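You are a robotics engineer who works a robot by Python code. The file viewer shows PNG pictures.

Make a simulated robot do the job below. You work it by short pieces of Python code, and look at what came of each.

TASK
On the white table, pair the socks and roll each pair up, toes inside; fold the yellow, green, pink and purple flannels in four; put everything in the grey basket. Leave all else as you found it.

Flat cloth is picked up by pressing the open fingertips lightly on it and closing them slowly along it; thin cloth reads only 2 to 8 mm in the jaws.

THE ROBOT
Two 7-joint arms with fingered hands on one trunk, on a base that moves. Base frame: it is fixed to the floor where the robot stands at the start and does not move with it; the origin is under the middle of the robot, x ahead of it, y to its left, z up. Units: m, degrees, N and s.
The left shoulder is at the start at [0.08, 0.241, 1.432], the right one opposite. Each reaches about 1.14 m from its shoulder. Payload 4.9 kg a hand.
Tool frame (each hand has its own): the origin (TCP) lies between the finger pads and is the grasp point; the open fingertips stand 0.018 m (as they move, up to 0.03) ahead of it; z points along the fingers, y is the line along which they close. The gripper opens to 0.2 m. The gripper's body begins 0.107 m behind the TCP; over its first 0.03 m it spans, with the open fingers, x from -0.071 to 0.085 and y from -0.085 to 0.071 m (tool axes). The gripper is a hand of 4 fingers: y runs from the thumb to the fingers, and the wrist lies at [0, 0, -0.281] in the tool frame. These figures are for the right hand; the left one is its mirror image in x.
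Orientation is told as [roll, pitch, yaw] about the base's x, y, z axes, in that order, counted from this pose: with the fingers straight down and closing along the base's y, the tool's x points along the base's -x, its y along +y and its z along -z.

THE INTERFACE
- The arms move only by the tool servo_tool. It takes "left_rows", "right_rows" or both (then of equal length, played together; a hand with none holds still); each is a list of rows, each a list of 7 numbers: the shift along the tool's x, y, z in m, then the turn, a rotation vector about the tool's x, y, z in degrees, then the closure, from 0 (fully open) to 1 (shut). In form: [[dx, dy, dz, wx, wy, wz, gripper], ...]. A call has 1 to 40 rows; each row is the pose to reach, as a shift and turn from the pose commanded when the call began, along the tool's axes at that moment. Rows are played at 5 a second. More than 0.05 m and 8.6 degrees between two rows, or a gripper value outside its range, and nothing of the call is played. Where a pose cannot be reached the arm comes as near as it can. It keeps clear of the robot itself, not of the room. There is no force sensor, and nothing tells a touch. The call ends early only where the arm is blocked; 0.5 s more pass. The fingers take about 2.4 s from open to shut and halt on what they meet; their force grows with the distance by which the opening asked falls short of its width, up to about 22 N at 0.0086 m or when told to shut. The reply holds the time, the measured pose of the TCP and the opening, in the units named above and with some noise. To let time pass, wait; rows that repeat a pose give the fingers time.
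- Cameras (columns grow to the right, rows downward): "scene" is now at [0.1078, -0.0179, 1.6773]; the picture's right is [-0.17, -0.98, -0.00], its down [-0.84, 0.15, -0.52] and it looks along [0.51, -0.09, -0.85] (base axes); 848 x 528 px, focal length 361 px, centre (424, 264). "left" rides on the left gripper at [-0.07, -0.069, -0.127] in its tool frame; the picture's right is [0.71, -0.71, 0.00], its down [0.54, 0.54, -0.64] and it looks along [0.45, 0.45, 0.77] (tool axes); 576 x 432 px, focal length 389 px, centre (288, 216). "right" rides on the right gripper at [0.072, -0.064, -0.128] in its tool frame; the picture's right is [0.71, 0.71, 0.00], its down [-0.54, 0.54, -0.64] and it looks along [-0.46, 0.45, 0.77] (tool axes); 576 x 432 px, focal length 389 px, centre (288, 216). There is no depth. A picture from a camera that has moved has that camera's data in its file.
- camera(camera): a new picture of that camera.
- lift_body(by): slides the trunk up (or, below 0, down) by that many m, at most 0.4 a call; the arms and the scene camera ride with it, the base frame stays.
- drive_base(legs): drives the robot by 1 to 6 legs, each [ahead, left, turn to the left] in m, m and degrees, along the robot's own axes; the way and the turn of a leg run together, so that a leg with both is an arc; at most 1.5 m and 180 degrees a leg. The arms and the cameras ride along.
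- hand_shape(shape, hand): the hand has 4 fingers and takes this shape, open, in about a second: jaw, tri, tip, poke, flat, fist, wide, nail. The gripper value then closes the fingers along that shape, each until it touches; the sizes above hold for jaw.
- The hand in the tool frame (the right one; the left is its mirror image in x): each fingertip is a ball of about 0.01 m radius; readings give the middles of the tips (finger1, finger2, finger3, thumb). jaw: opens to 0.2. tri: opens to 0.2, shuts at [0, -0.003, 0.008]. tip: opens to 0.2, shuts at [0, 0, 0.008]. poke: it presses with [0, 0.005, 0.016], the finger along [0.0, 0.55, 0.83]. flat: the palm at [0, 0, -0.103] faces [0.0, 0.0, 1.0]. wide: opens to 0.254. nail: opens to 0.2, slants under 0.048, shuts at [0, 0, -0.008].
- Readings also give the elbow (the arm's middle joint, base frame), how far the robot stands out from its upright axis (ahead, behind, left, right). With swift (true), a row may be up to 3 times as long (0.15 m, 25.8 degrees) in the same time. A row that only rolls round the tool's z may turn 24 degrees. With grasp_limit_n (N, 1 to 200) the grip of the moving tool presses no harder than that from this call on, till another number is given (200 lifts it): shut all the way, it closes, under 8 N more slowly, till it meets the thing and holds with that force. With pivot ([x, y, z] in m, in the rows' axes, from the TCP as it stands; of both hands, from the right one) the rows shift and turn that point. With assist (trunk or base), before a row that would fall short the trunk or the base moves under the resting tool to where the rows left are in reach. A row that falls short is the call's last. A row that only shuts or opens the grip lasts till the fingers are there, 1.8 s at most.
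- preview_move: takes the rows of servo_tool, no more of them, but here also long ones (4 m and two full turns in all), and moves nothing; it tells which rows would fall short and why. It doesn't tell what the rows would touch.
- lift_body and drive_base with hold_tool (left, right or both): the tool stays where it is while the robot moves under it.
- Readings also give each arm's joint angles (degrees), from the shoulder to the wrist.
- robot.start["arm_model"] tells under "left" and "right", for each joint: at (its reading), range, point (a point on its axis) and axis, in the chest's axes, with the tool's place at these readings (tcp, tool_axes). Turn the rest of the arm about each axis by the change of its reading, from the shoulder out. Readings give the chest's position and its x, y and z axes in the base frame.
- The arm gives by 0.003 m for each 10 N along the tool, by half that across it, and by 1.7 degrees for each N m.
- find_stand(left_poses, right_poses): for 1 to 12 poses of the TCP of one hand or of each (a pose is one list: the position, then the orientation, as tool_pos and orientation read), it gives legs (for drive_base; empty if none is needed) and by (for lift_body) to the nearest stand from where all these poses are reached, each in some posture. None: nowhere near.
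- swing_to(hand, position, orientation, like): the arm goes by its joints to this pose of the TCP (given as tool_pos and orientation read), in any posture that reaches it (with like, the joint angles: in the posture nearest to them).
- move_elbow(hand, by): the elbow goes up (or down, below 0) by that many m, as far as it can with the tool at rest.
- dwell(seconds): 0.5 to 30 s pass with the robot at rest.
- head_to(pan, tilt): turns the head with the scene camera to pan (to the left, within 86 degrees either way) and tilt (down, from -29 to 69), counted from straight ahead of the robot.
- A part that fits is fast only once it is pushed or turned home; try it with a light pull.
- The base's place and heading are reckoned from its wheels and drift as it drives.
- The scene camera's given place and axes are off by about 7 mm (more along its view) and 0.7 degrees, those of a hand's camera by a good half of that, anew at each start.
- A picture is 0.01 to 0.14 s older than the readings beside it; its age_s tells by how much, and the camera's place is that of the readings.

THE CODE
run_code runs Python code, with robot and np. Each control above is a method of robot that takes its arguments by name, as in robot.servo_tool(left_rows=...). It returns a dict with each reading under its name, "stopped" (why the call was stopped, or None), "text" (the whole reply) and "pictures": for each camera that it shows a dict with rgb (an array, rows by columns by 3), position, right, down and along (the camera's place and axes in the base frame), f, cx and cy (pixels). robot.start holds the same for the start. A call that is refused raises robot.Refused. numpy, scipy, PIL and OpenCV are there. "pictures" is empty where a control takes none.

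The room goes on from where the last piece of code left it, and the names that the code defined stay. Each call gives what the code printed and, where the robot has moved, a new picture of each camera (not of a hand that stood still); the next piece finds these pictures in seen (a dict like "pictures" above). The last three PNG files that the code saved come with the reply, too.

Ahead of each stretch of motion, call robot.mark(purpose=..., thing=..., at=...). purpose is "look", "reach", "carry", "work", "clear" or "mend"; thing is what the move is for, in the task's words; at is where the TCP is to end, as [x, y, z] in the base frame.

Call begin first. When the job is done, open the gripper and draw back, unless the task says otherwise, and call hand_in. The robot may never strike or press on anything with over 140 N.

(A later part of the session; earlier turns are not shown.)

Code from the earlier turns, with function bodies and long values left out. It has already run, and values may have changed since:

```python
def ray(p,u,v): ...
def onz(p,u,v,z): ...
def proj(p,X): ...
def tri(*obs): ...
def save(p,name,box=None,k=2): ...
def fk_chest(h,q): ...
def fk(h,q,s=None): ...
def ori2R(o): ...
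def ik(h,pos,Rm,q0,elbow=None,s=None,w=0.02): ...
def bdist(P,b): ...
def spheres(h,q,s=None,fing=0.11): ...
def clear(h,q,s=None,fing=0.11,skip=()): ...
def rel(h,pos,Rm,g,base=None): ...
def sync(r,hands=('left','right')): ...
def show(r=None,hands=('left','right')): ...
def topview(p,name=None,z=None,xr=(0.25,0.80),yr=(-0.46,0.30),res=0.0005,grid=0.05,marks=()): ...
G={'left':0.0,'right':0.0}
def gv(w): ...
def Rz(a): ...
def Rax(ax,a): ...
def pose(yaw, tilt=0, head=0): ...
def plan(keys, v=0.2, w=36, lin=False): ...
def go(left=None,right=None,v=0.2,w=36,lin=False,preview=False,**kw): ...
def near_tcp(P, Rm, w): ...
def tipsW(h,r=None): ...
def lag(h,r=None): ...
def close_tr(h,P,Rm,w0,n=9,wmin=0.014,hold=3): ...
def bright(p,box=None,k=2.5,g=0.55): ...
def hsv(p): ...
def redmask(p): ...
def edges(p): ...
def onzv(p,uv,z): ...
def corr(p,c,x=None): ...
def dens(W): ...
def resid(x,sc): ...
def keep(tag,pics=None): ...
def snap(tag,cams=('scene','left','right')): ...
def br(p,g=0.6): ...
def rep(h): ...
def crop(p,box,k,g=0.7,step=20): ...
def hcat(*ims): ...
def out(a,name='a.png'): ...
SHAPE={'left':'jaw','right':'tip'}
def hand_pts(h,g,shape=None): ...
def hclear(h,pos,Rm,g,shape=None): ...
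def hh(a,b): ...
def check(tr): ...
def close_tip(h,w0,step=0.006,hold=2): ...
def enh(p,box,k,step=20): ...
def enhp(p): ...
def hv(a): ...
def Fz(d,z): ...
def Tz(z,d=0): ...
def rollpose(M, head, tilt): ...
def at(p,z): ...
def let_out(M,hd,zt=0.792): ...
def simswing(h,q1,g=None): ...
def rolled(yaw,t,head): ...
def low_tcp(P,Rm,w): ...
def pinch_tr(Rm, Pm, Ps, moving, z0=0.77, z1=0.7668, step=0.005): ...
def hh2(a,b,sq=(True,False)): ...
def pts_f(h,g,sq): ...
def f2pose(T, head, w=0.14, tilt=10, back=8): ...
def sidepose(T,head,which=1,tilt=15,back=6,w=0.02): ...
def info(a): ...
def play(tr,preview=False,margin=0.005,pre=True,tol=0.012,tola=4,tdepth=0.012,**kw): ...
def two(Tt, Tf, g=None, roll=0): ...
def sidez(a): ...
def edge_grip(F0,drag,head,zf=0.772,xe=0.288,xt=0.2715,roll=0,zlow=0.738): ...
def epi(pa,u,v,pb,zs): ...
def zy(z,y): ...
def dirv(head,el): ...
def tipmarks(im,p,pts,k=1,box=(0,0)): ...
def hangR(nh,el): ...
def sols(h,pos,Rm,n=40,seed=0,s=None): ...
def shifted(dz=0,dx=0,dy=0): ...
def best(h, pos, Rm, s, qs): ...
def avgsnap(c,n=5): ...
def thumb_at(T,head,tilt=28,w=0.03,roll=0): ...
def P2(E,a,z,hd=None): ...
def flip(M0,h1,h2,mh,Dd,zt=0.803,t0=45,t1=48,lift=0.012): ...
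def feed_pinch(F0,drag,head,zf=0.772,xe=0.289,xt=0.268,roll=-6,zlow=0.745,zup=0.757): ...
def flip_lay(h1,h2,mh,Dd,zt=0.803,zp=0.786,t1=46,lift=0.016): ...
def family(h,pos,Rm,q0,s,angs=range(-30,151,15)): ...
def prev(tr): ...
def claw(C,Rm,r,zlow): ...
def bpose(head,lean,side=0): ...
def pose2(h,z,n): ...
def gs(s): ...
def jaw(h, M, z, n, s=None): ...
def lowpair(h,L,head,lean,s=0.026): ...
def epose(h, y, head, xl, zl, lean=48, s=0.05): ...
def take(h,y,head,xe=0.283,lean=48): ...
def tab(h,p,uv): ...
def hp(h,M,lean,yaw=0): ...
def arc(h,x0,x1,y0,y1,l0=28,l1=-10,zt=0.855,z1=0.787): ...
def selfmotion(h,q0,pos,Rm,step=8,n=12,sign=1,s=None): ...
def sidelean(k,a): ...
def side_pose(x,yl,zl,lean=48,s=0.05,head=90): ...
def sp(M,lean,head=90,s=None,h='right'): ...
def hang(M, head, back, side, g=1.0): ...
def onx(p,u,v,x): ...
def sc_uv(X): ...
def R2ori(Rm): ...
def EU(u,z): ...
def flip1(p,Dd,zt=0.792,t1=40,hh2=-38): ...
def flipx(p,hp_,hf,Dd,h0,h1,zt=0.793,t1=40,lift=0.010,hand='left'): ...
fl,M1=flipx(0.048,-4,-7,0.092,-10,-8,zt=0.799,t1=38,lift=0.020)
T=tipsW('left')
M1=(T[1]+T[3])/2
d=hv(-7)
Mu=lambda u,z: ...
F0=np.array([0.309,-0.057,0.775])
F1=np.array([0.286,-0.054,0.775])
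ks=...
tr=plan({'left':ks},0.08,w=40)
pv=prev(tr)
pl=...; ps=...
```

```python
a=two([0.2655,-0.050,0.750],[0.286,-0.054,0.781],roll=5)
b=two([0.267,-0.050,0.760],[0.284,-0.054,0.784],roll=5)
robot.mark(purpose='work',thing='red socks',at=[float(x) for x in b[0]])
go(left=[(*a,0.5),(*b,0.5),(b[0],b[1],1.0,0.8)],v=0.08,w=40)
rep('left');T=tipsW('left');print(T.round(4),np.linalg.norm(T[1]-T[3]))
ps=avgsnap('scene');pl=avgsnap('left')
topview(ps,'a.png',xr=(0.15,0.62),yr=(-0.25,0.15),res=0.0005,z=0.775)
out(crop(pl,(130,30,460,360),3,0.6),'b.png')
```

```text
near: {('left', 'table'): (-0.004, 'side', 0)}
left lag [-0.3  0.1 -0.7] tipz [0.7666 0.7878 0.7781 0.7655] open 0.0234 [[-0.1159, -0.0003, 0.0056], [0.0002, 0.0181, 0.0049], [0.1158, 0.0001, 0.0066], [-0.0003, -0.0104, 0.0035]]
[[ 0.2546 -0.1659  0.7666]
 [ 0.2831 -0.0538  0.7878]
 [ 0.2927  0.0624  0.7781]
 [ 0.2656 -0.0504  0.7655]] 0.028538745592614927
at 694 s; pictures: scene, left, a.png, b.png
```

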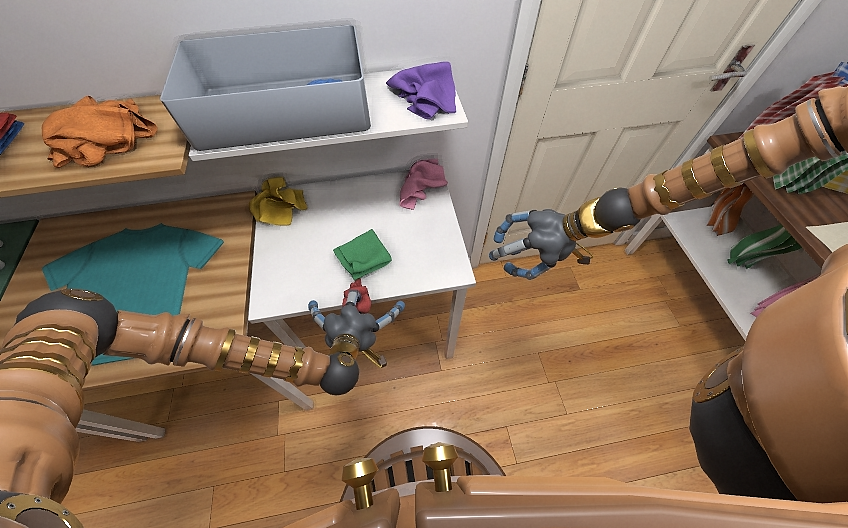

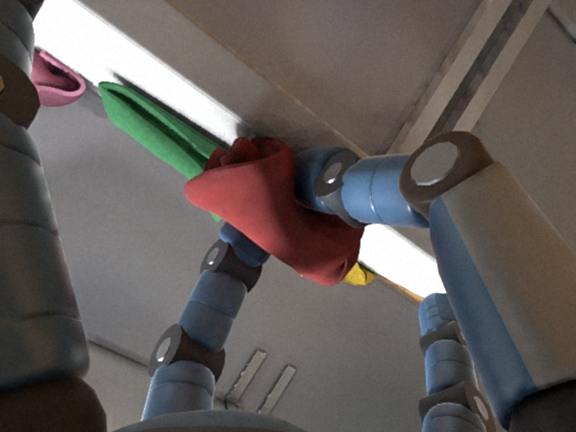

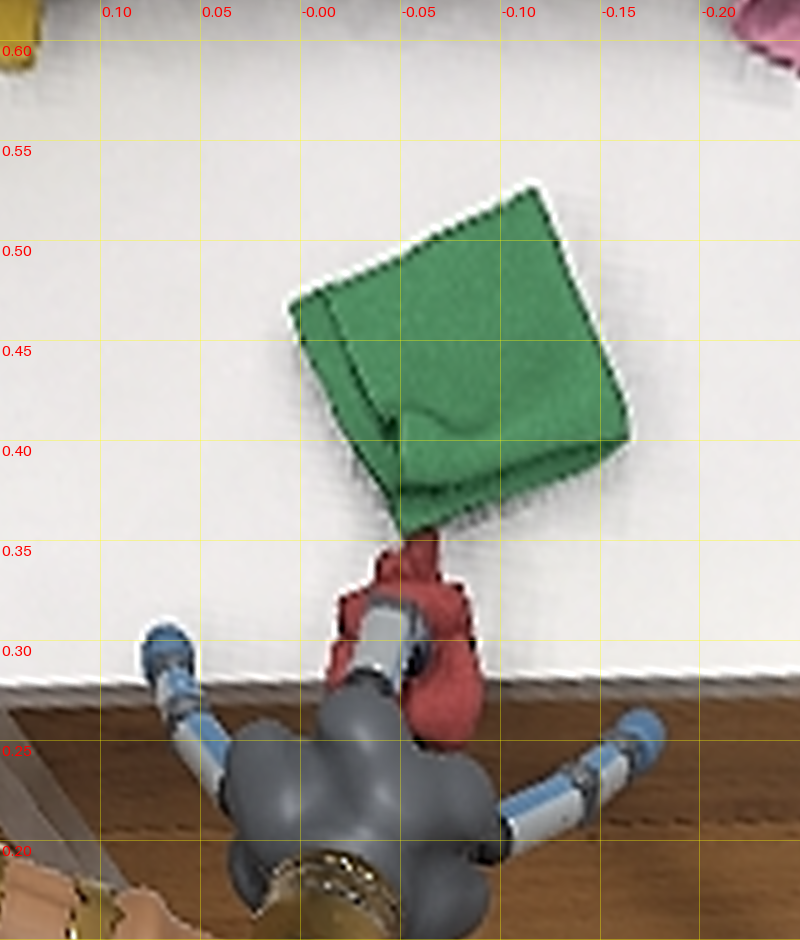

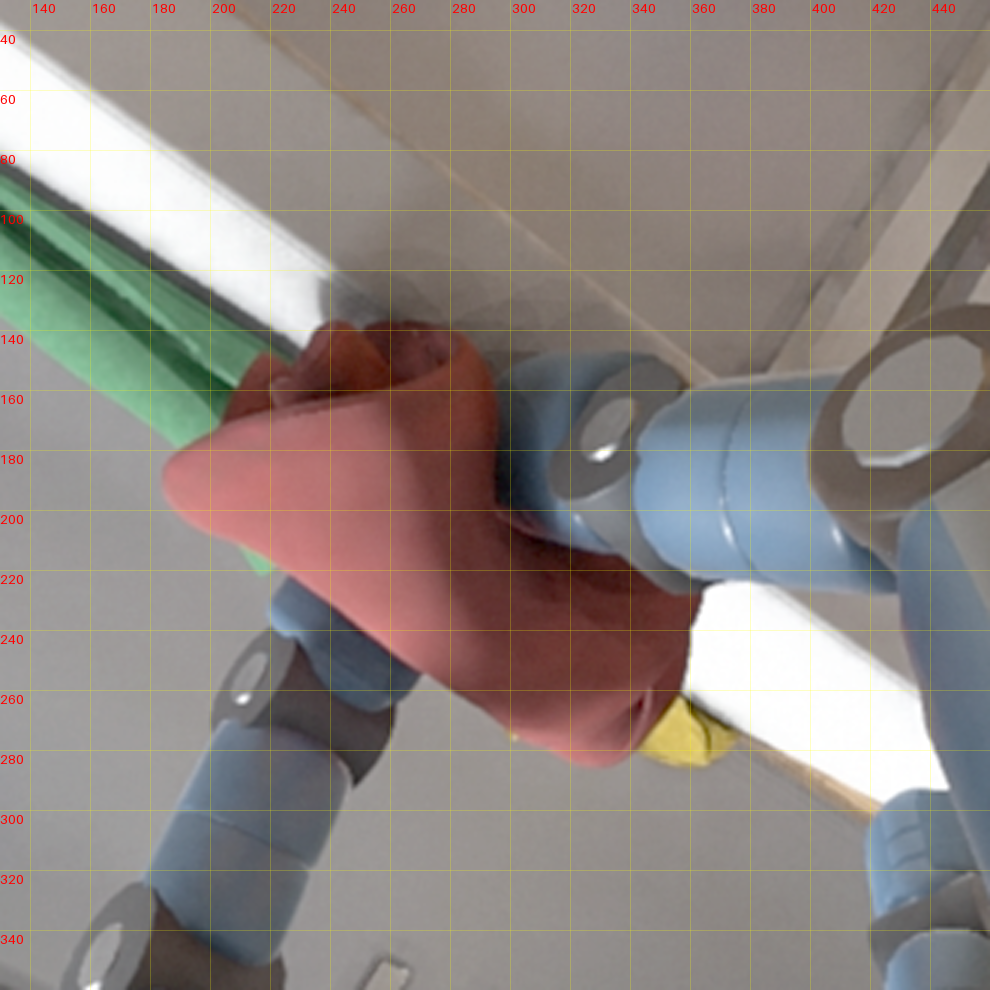

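```python
ks=[(*rollpose([0.272,-0.044,0.790],-13,-46),1.0,0.5),(*rollpose([0.278,0.002,0.797],-34,-42),1.0),(*rollpose([0.222,0.085,0.797],-46,-40),1.0)]
robot.mark(purpose='work',thing='red socks',at=[float(x) for x in ks[-1][0]])
fl=[(*rollpose([0.240,0.100,0.825],-62,-20),1.0),(*rollpose([0.275,0.060,0.855],-78,8),1.0),(*rollpose([0.29,0.015,0.835],-86,28),1.0),(*rollpose([0.29,-0.003,0.815],-88,38),1.0)]
print(prev(plan({'left':ks+fl},0.08)))
tr=plan({'left':ks},0.08);pv=prev(tr);print(pv)
if pv==['every row is in reach']:
    play(tr)
    rep('left');T=tipsW('left');print(T.round(4),np.linalg.norm(T[1]-T[3]))
    ps=avgsnap('scene');pl=avgsnap('left')
    topview(ps,'a.png',xr=(0.15,0.62),yr=(-0.2,0.2),res=0.0005,z=0.775)
    out(bright(pl,None,1.6,0.7),'b.png')
```

```text
['every row is in reach']
['every row is in reach']
near: {('left', 'table'): (0.006, 'finger', 0)}
left lag [ 0.4  0.5 -1.4] tipz [0.7949 0.8063 0.7944 0.79  ] open 0.0228 [[-0.1159, -0.0003, 0.0056], [0.0039, 0.017, 0.0053], [0.1158, 0.0001, 0.0066], [-0.0003, -0.0104, 0.0035]]
[[0.1392 0.0049 0.7949]
 [0.2344 0.0787 0.8063]
 [0.3065 0.1651 0.7944]
 [0.216  0.0917 0.79  ]] 0.027778408881719625
at 698 s; pictures: scene, left, a.png, b.png
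```

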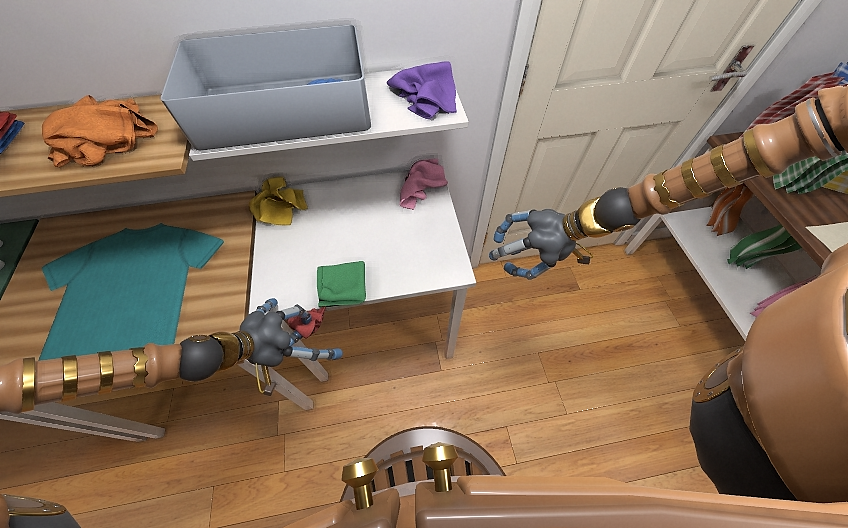

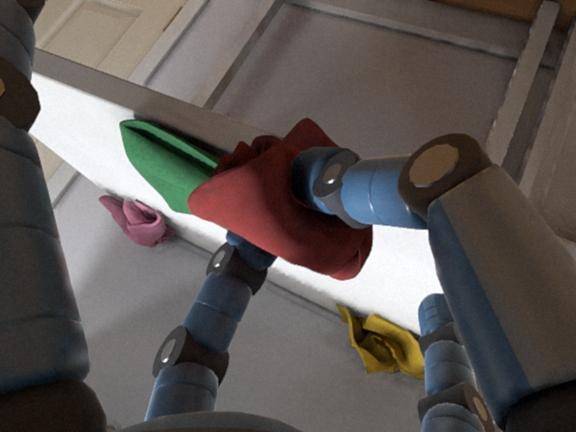

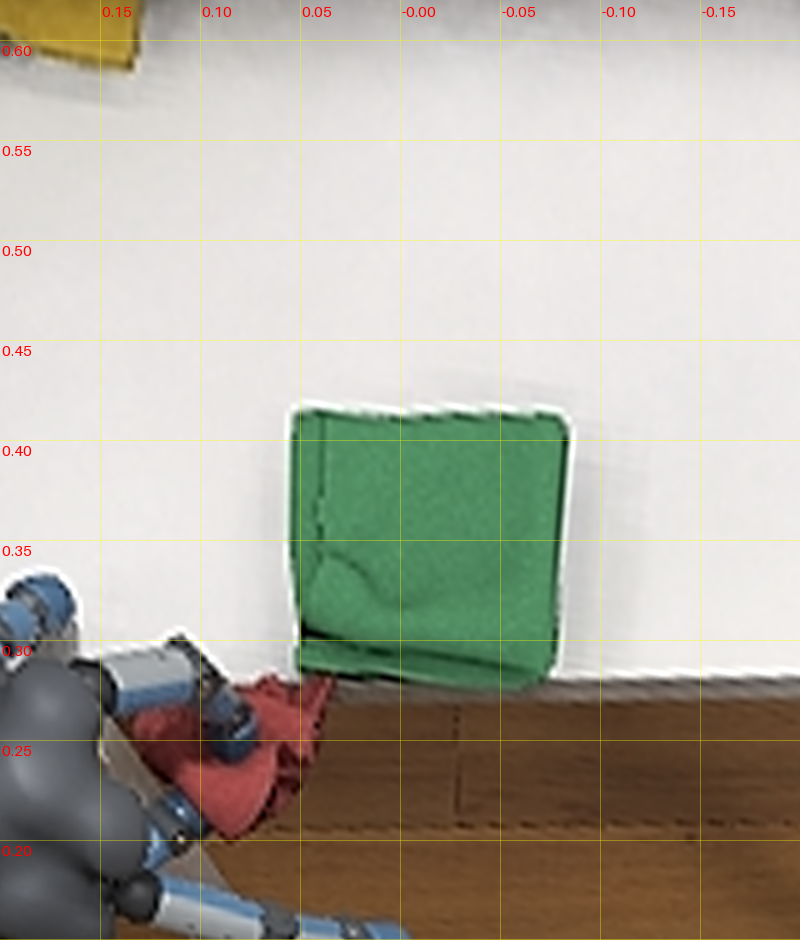

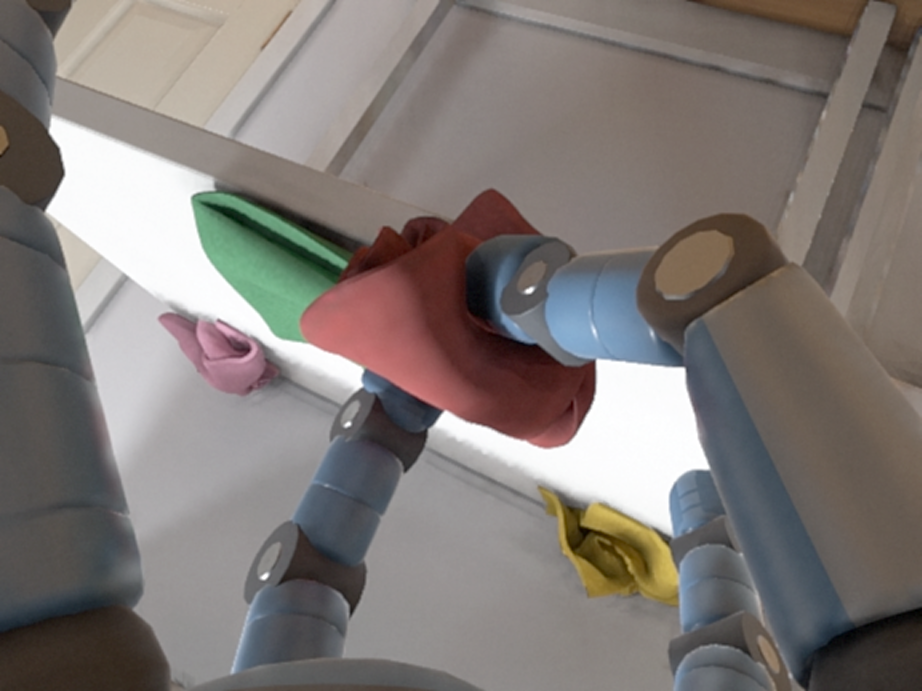

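```python
ks=[(*rollpose([0.187,0.087,0.797],-42,-40),1.0,0.6)]
fl=[(*rollpose([0.222,0.108,0.822],-60,-22),1.0),(*rollpose([0.272,0.072,0.846],-78,8),1.0),(*rollpose([0.297,0.030,0.832],-86,28),1.0),(*rollpose([0.300,0.012,0.817],-88,38),1.0)]
robot.mark(purpose='work',thing='red socks',at=[float(x) for x in fl[-1][0]])
go(left=ks,v=0.08)
ps=avgsnap('scene');topview(ps,'a.png',xr=(0.15,0.5),yr=(-0.15,0.2),res=0.0005,z=0.775)
S=np.array([0.268,0.046,0.763])
for k in ks+fl: print(np.linalg.norm(k[0]+0.005*k[1][:,2]-S).round(3))
```

```text
0.097
0.097
0.087
0.077
0.071
at 699 s; pictures: scene, left, a.png
```

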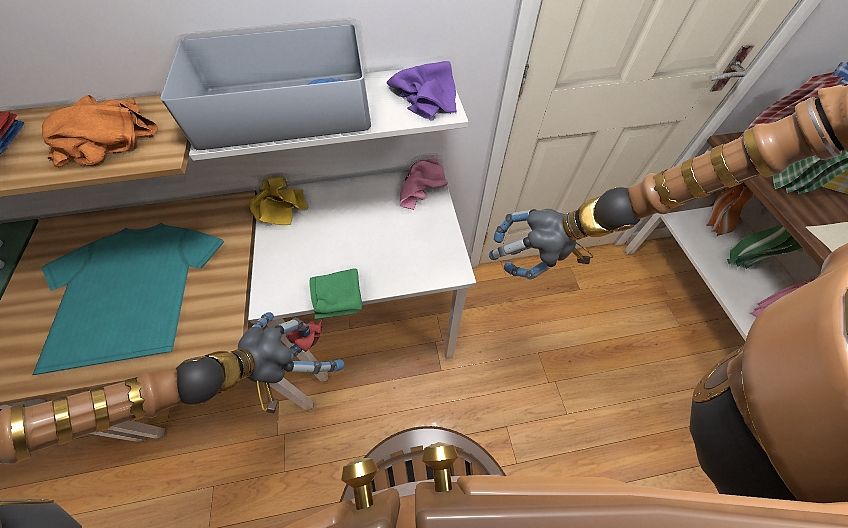

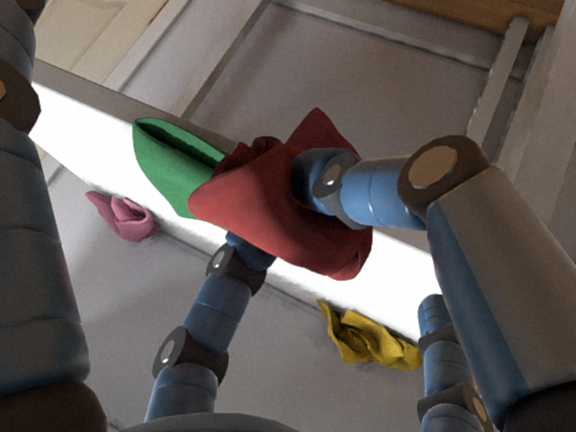

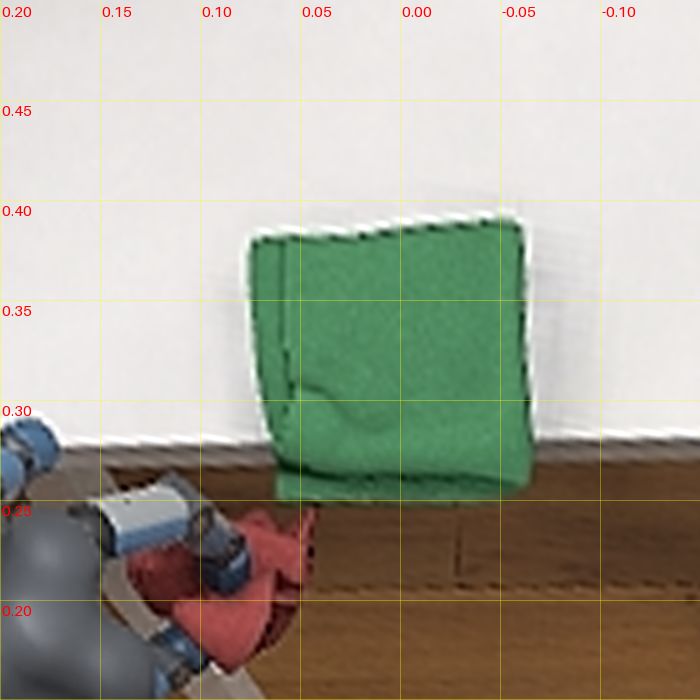

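```python
fl=[(*rollpose([0.220,0.095,0.817],-60,-22),1.0),(*rollpose([0.268,0.068,0.843],-78,8),1.0),(*rollpose([0.292,0.028,0.833],-86,28),1.0),(*rollpose([0.295,0.008,0.816],-88,38),1.0)]
tr=plan({'left':fl},0.08);pv=prev(tr);print(pv)
if pv==['every row is in reach']:
    play(tr)
    rep('left');T=tipsW('left');print(T.round(4),np.linalg.norm(T[1]-T[3]))
    ps=avgsnap('scene');pl=avgsnap('left')
    topview(ps,'a.png',xr=(0.15,0.5),yr=(-0.15,0.2),res=0.0004,z=0.785)
    out(bright(pl,None,1.6,0.7),'b.png')
```

```text
['every row is in reach']
left lag [ 0.2 -0.1 -0. ] tipz [0.8159 0.809  0.8144 0.8233] open 0.0218 [[-0.1159, -0.0003, 0.0056], [0.0056, 0.014, 0.0029], [0.1158, 0.0001, 0.0066], [0.0003, -0.0121, 0.0051]]
[[ 0.1793  0.0044  0.8159]
 [ 0.3012 -0.0042  0.809 ]
 [ 0.4109  0.0128  0.8144]
 [ 0.2952  0.0175  0.8233]] 0.02672339798753145
at 702 s; pictures: scene, left, a.png, b.png
```

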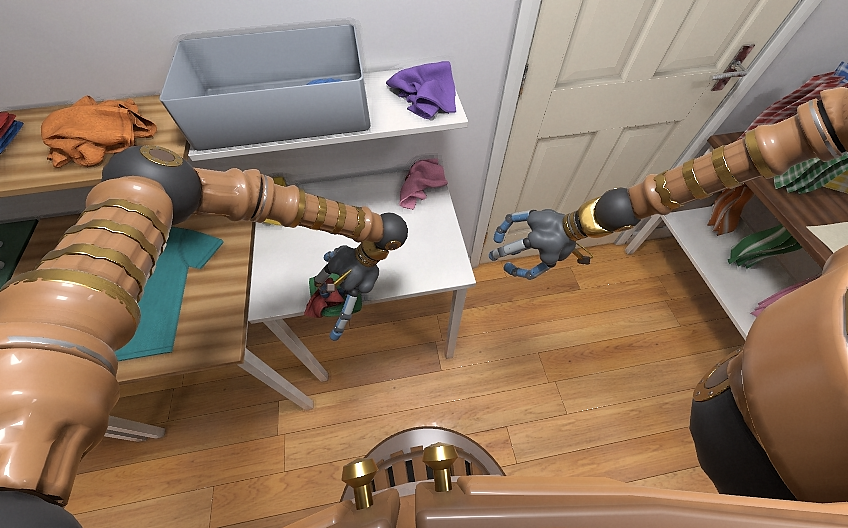

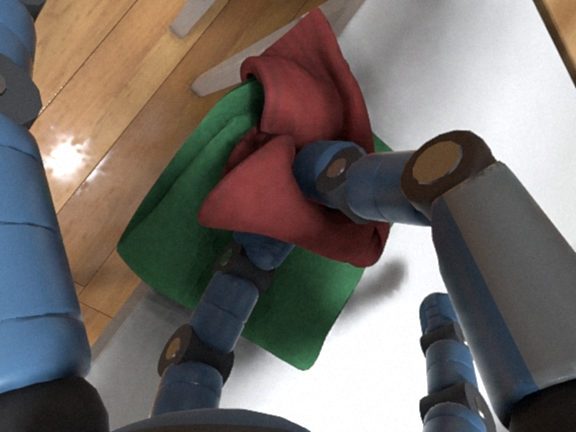

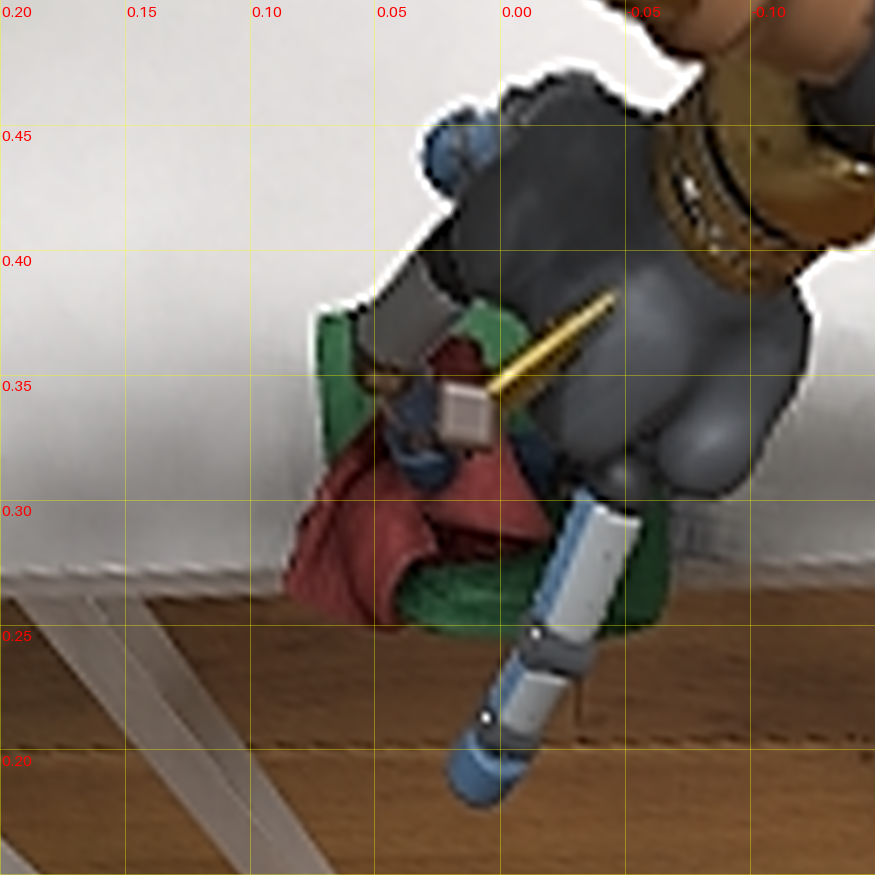

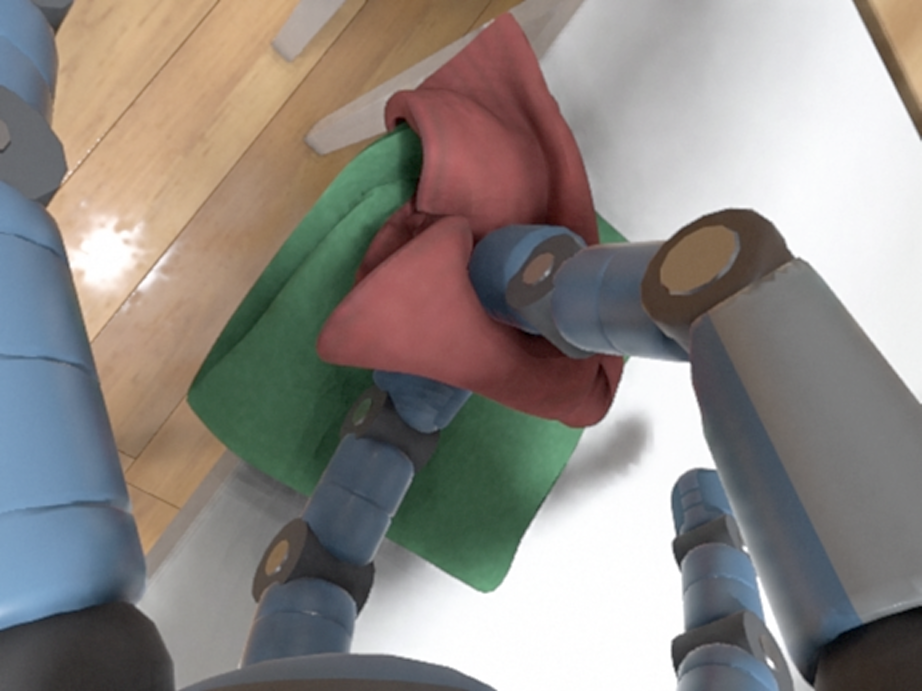

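```python
M1=np.array([0.288,0.001,0.812]);d=hv(-88);Mu=lambda u,z: at(M1+u*d,z)
ks=[(*rollpose(M1,-88,38),1.0,0.4),
    (*two(Mu(-0.010,0.821),Mu(0.022,0.803)),0.5),
    (*two(Mu(-0.010,0.817),Mu(0.046,0.804)),0.7),
    (*two(Mu(-0.012,0.818),Mu(0.052,0.822)),0.5),
    (*two(at([0.27,0.02,0],0.875),at(np.array([0.27,0.02,0])+0.066*hv(-75),0.888)),0.7)]
robot.mark(purpose='clear',thing='red socks',at=[float(x) for x in ks[-1][0]])
tr=plan({'left':ks},0.1,w=40);print(prev(tr));play(tr)
rep('left');print(tipsW('left').round(4))
ps=avgsnap('scene');pl=avgsnap('left')
topview(ps,'a.png',xr=(0.15,0.5),yr=(-0.15,0.2),res=0.0004,z=0.785)
out(bright(pl,None,1.6,0.7),'b.png')
```

```text
['every row is in reach']
left lag [ 0.1  0.7 -0.3] tipz [0.9024 0.8863 0.9021 0.875 ] open 0.0452 [[-0.1465, -0.0001, -0.014], [0.0005, 0.0332, 0.0094], [0.1456, 0.0006, -0.013], [-0.0004, -0.0325, 0.0077]]
[[ 0.1359 -0.0449  0.9024]
 [ 0.2876 -0.0428  0.8863]
 [ 0.4183  0.0299  0.9021]
 [ 0.27    0.0195  0.875 ]]
at 706 s; pictures: scene, left, a.png, b.png
```

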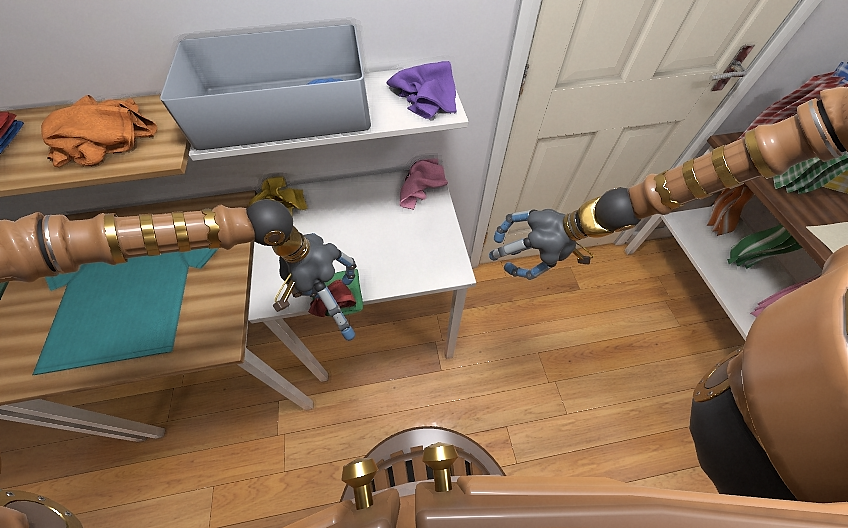

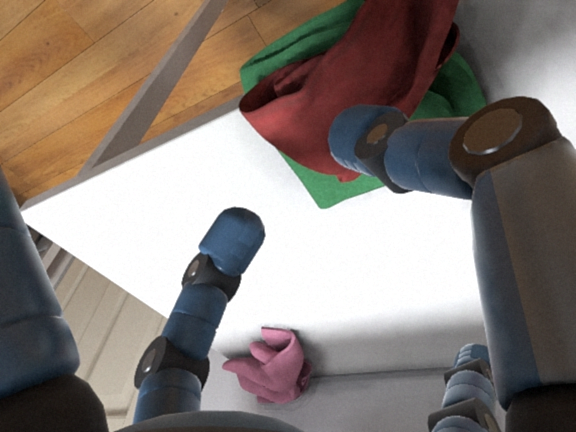

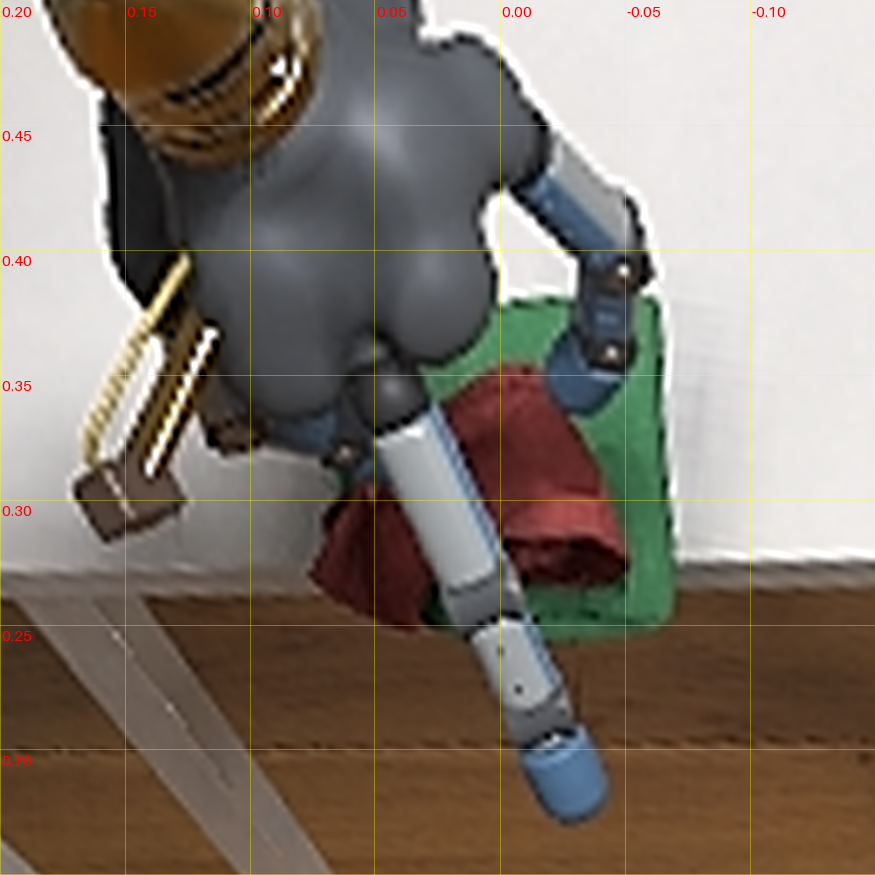

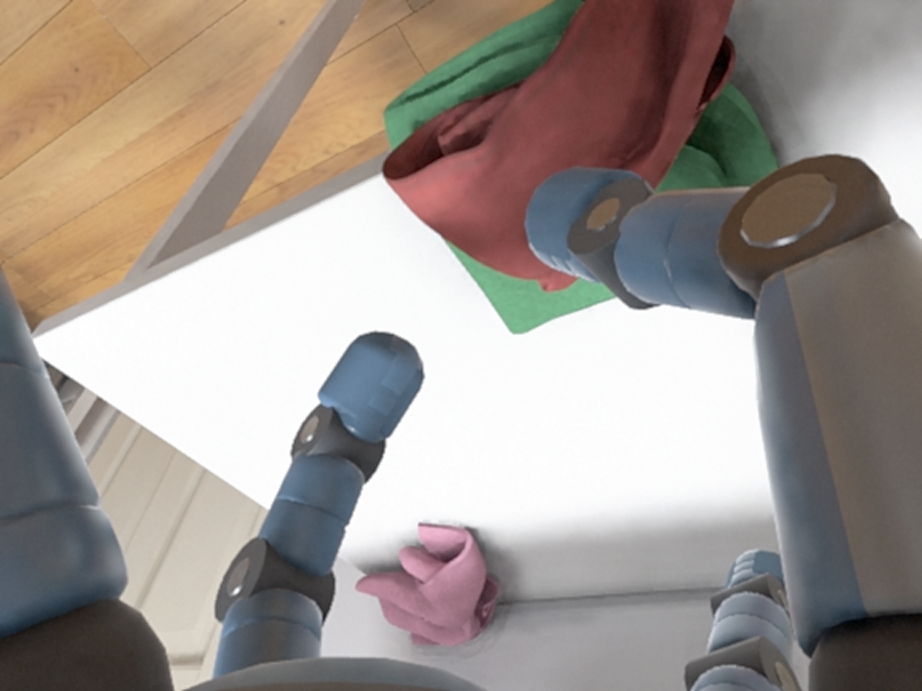

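```python
def uppair(h,U,head,lean,s):
    z=dirv(head,lean-90);n=dirv(head,lean);return jaw(h,np.array(U,float)-n*s/2,z,n,s)
k0=uppair('left',[0.275,0.0,0.865],0,28,0.064)
robot.mark(purpose='reach',thing='green flannel and red socks',at=[float(x) for x in k0[0]])
r=robot.hand_shape(shape='jaw',hand='left');SHAPE['left']='jaw';sync(r,hands=());G['left']=0.0
tr=plan({'left':[k0]},0.15,w=40);print(prev(tr));play(tr)
rep('left');print(tipsW('left').round(4))
ps=avgsnap('scene');pl=avgsnap('left')
topview(ps,'a.png',xr=(0.15,0.5),yr=(-0.15,0.2),res=0.0004,z=0.785)
out(bright(pl,None,1.6,0.7),'b.png')
```

```text
['every row is in reach']
left lag [ 0.5  0.9 -0.6] tipz [0.8325 0.8649 0.8654 0.829 ] open 0.0855 [[-0.0486, -0.0003, 0.0087], [-0.001, 0.0478, 0.008], [0.0494, -0.0002, 0.0083], [-0.0001, -0.0578, 0.0092]]
[[ 0.217  -0.0332  0.8325]
 [ 0.2763 -0.0337  0.8649]
 [ 0.2782  0.0359  0.8654]
 [ 0.2118  0.0418  0.829 ]]
at 709 s; pictures: scene, left, a.png, b.png
```

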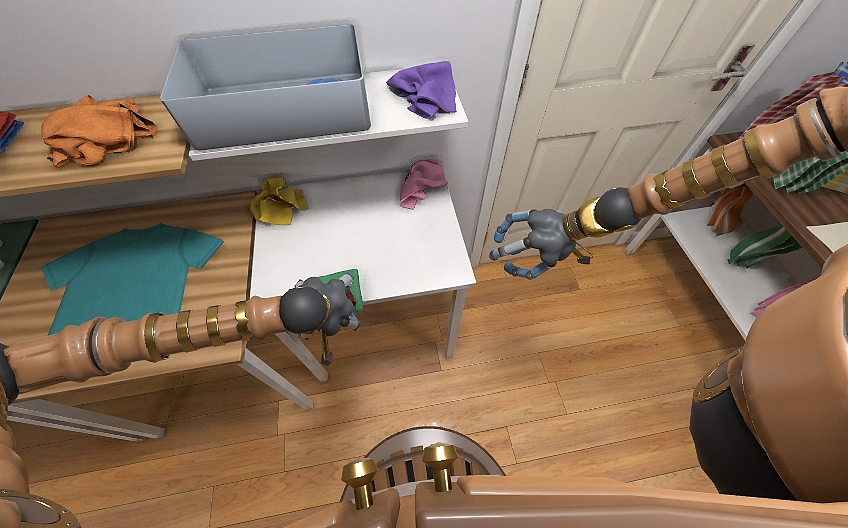

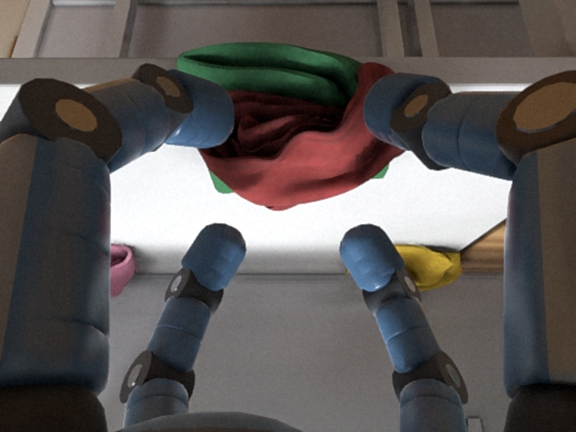

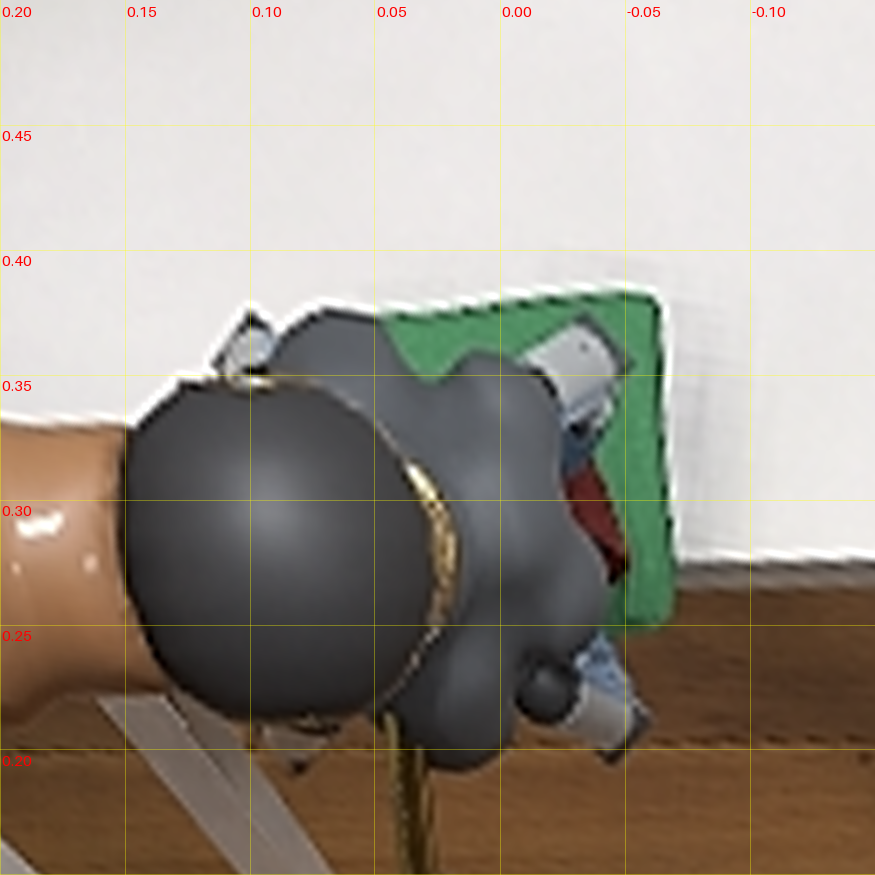

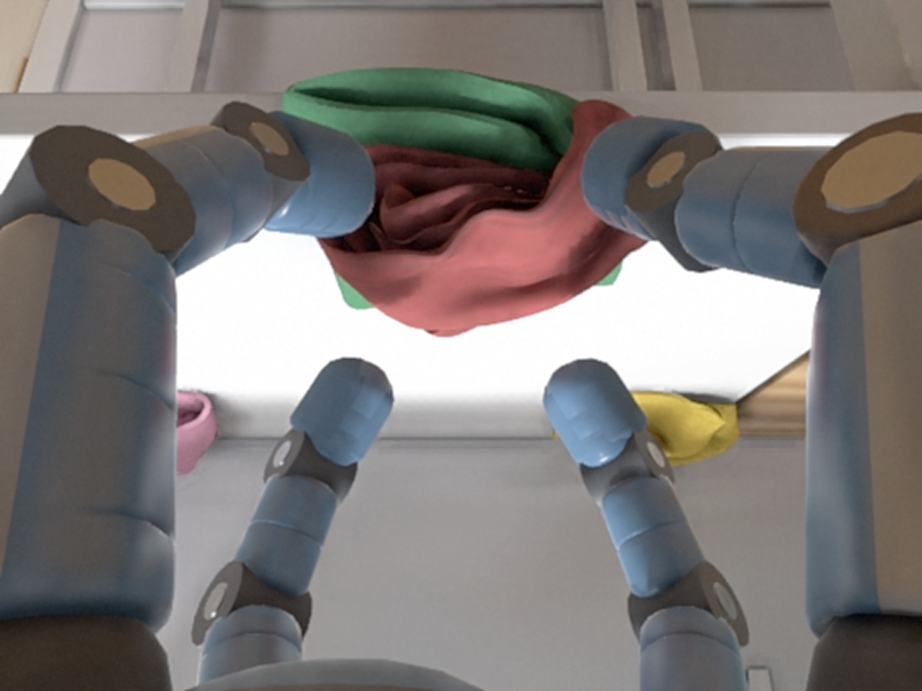

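```python
def onx(p,u,v,x):
    o,d=ray(p,u,v);return o+d*(x-o[0])/d[0]
for nm,uv,x in[('pk bottom',(265,42),0.256),('pk rcorner',(178,62),0.256),('pk top',(280,93),0.266),('roll core',(250,125),0.27),('roll top near',(290,145),0.268),('roll left',(350,110),0.262),('roll top far',(278,208),0.33),('roll right',(203,150),0.268)]:
    print(nm,onx(pl,*uv,x).round(3))
```

```text
pk bottom [ 0.256 -0.014  0.759]
pk rcorner [ 0.256 -0.059  0.773]
pk top [ 0.266 -0.006  0.785]
roll core [ 0.27  -0.022  0.803]
roll top near [ 0.268 -0.     0.816]
roll left [0.262 0.03  0.799]
roll top far [ 0.33  -0.008  0.825]
roll right [ 0.268 -0.045  0.819]
at 709 s; pictures: none, as the robot has not moved
```

```python
y=-0.005
ks=[(*uppair('left',[0.289,y,0.818],0,36,0.068),0.7),(*uppair('left',[0.291,y,0.796],0,44,0.068),0.6),(*uppair('left',[0.297,y,0.790],0,50,0.060),0.5),(*lowpair('left',[0.2665,y,0.749],0,49,0.046),0.6)]
robot.mark(purpose='reach',thing='green flannel and red socks',at=[float(x) for x in ks[-1][0]])
tr=plan({'left':ks},0.08,w=40);print(prev(tr));play(tr)
rep('left');print(tipsW('left').round(4))
ps=avgsnap('scene');pl=avgsnap('left')
topview(ps,'a.png',xr=(0.15,0.5),yr=(-0.15,0.2),res=0.0004,z=0.785)
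out(bright(pl,None,1.6,0.7),'b.png')
```

```text
['every row is in reach']
near: {('left', 'table'): (0.006, 'finger', 12)}
left lag [-1.3 -0.6  1.7] tipz [0.7515 0.7889 0.7936 0.7523] open 0.0541 [[-0.0306, -0.0014, 0.0071], [0.0007, 0.0359, 0.0064], [0.0452, 0.0004, 0.0063], [0.0, -0.0308, 0.0067]]
[[ 0.265  -0.0263  0.7515]
 [ 0.2959 -0.0305  0.7889]
 [ 0.3001  0.0261  0.7936]
 [ 0.2653  0.0161  0.7523]]
at 713 s; pictures: scene, left, a.png, b.png
```

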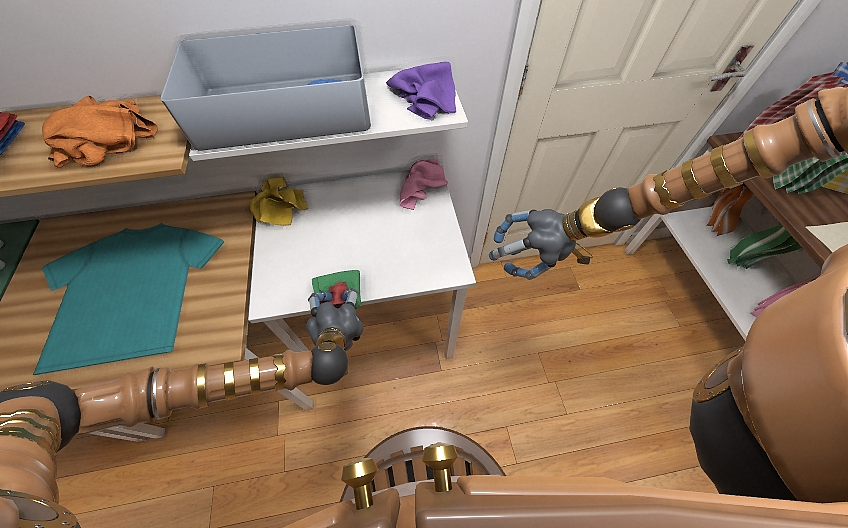

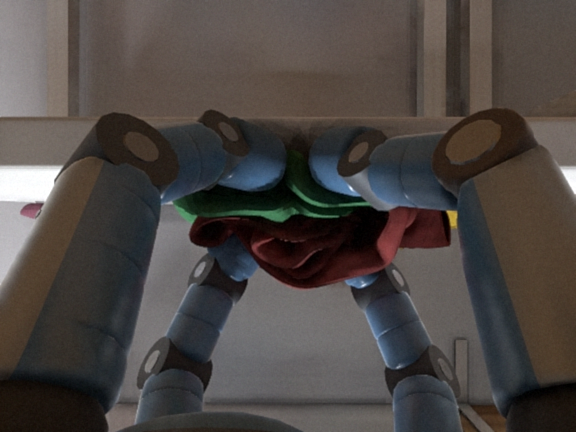

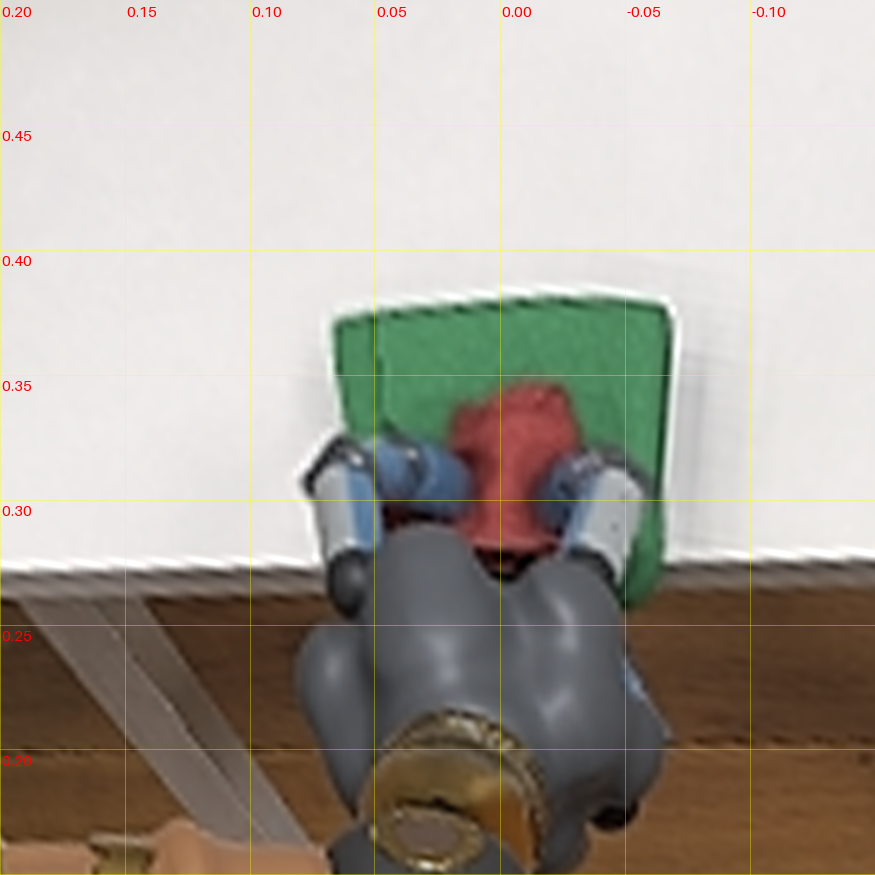

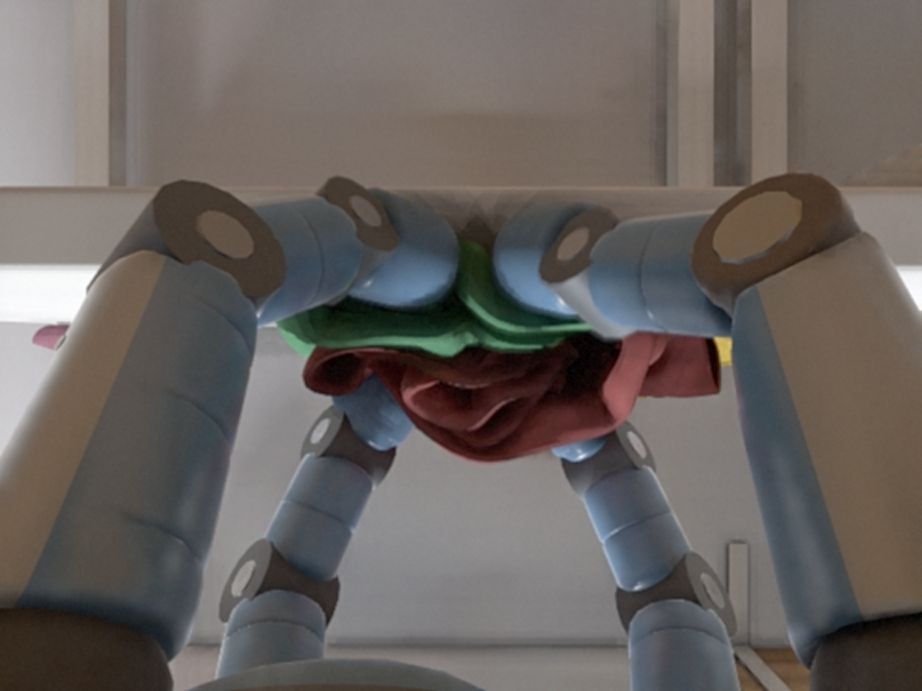

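```python
a=lowpair('left',[0.2665,y,0.759],0,49,0.034)
go(left=[(a[0],a[1],1.0,1.0),(None,None,1.0,0.4)])
rep('left');T=tipsW('left');print(T.round(4),np.linalg.norm((T[1]+T[2]-T[0]-T[3])/2))
M=T.mean(0)
k1=sp(M+[-0.002,0,0.035],46,0,h='left')
robot.mark(purpose='carry',thing='green flannel and red socks',at=[0.645,0.15,1.16])
go(left=[(k1[0],k1[1],1.0,0.8)])
rep('left');T=tipsW('left');print(T.round(4),np.linalg.norm((T[1]+T[2]-T[0]-T[3])/2))
ps=avgsnap('scene');pl=avgsnap('left')
topview(ps,'a.png',xr=(0.15,0.5),yr=(-0.15,0.2),res=0.0004,z=0.785)
out(bright(pl,None,1.6,0.7),'b.png')
```

```text
near: {('left', 'table'): (-0.002, 'finger', 4)}
left lag [0.8 0.3 1.6] tipz [0.7642 0.7895 0.794  0.7645] open 0.0422 [[-0.0183, -0.0013, 0.003], [0.003, 0.0273, 0.0054], [0.034, 0.0038, 0.0047], [0.0002, -0.019, 0.0032]]
[[ 0.268  -0.0167  0.7642]
 [ 0.2927 -0.0219  0.7895]
 [ 0.2956  0.0167  0.794 ]
 [ 0.2685  0.0089  0.7645]] 0.03772658214044846
near: {('left', 'table'): (0.004, 'finger', 0)}
left lag [-0.4  0.4 -0.6] tipz [0.8023 0.8256 0.8295 0.8034] open 0.0396 [[-0.0181, -0.0023, 0.0047], [0.0024, 0.0234, 0.0051], [0.0313, 0.002, 0.0046], [-0.0009, -0.0187, 0.0035]]
[[ 0.2686 -0.0142  0.8023]
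 [ 0.2915 -0.0177  0.8256]
 [ 0.2949  0.0179  0.8295]
 [ 0.2681  0.0096  0.8034]] 0.03511587959883677
at 716 s; pictures: scene, left, a.png, b.png
```

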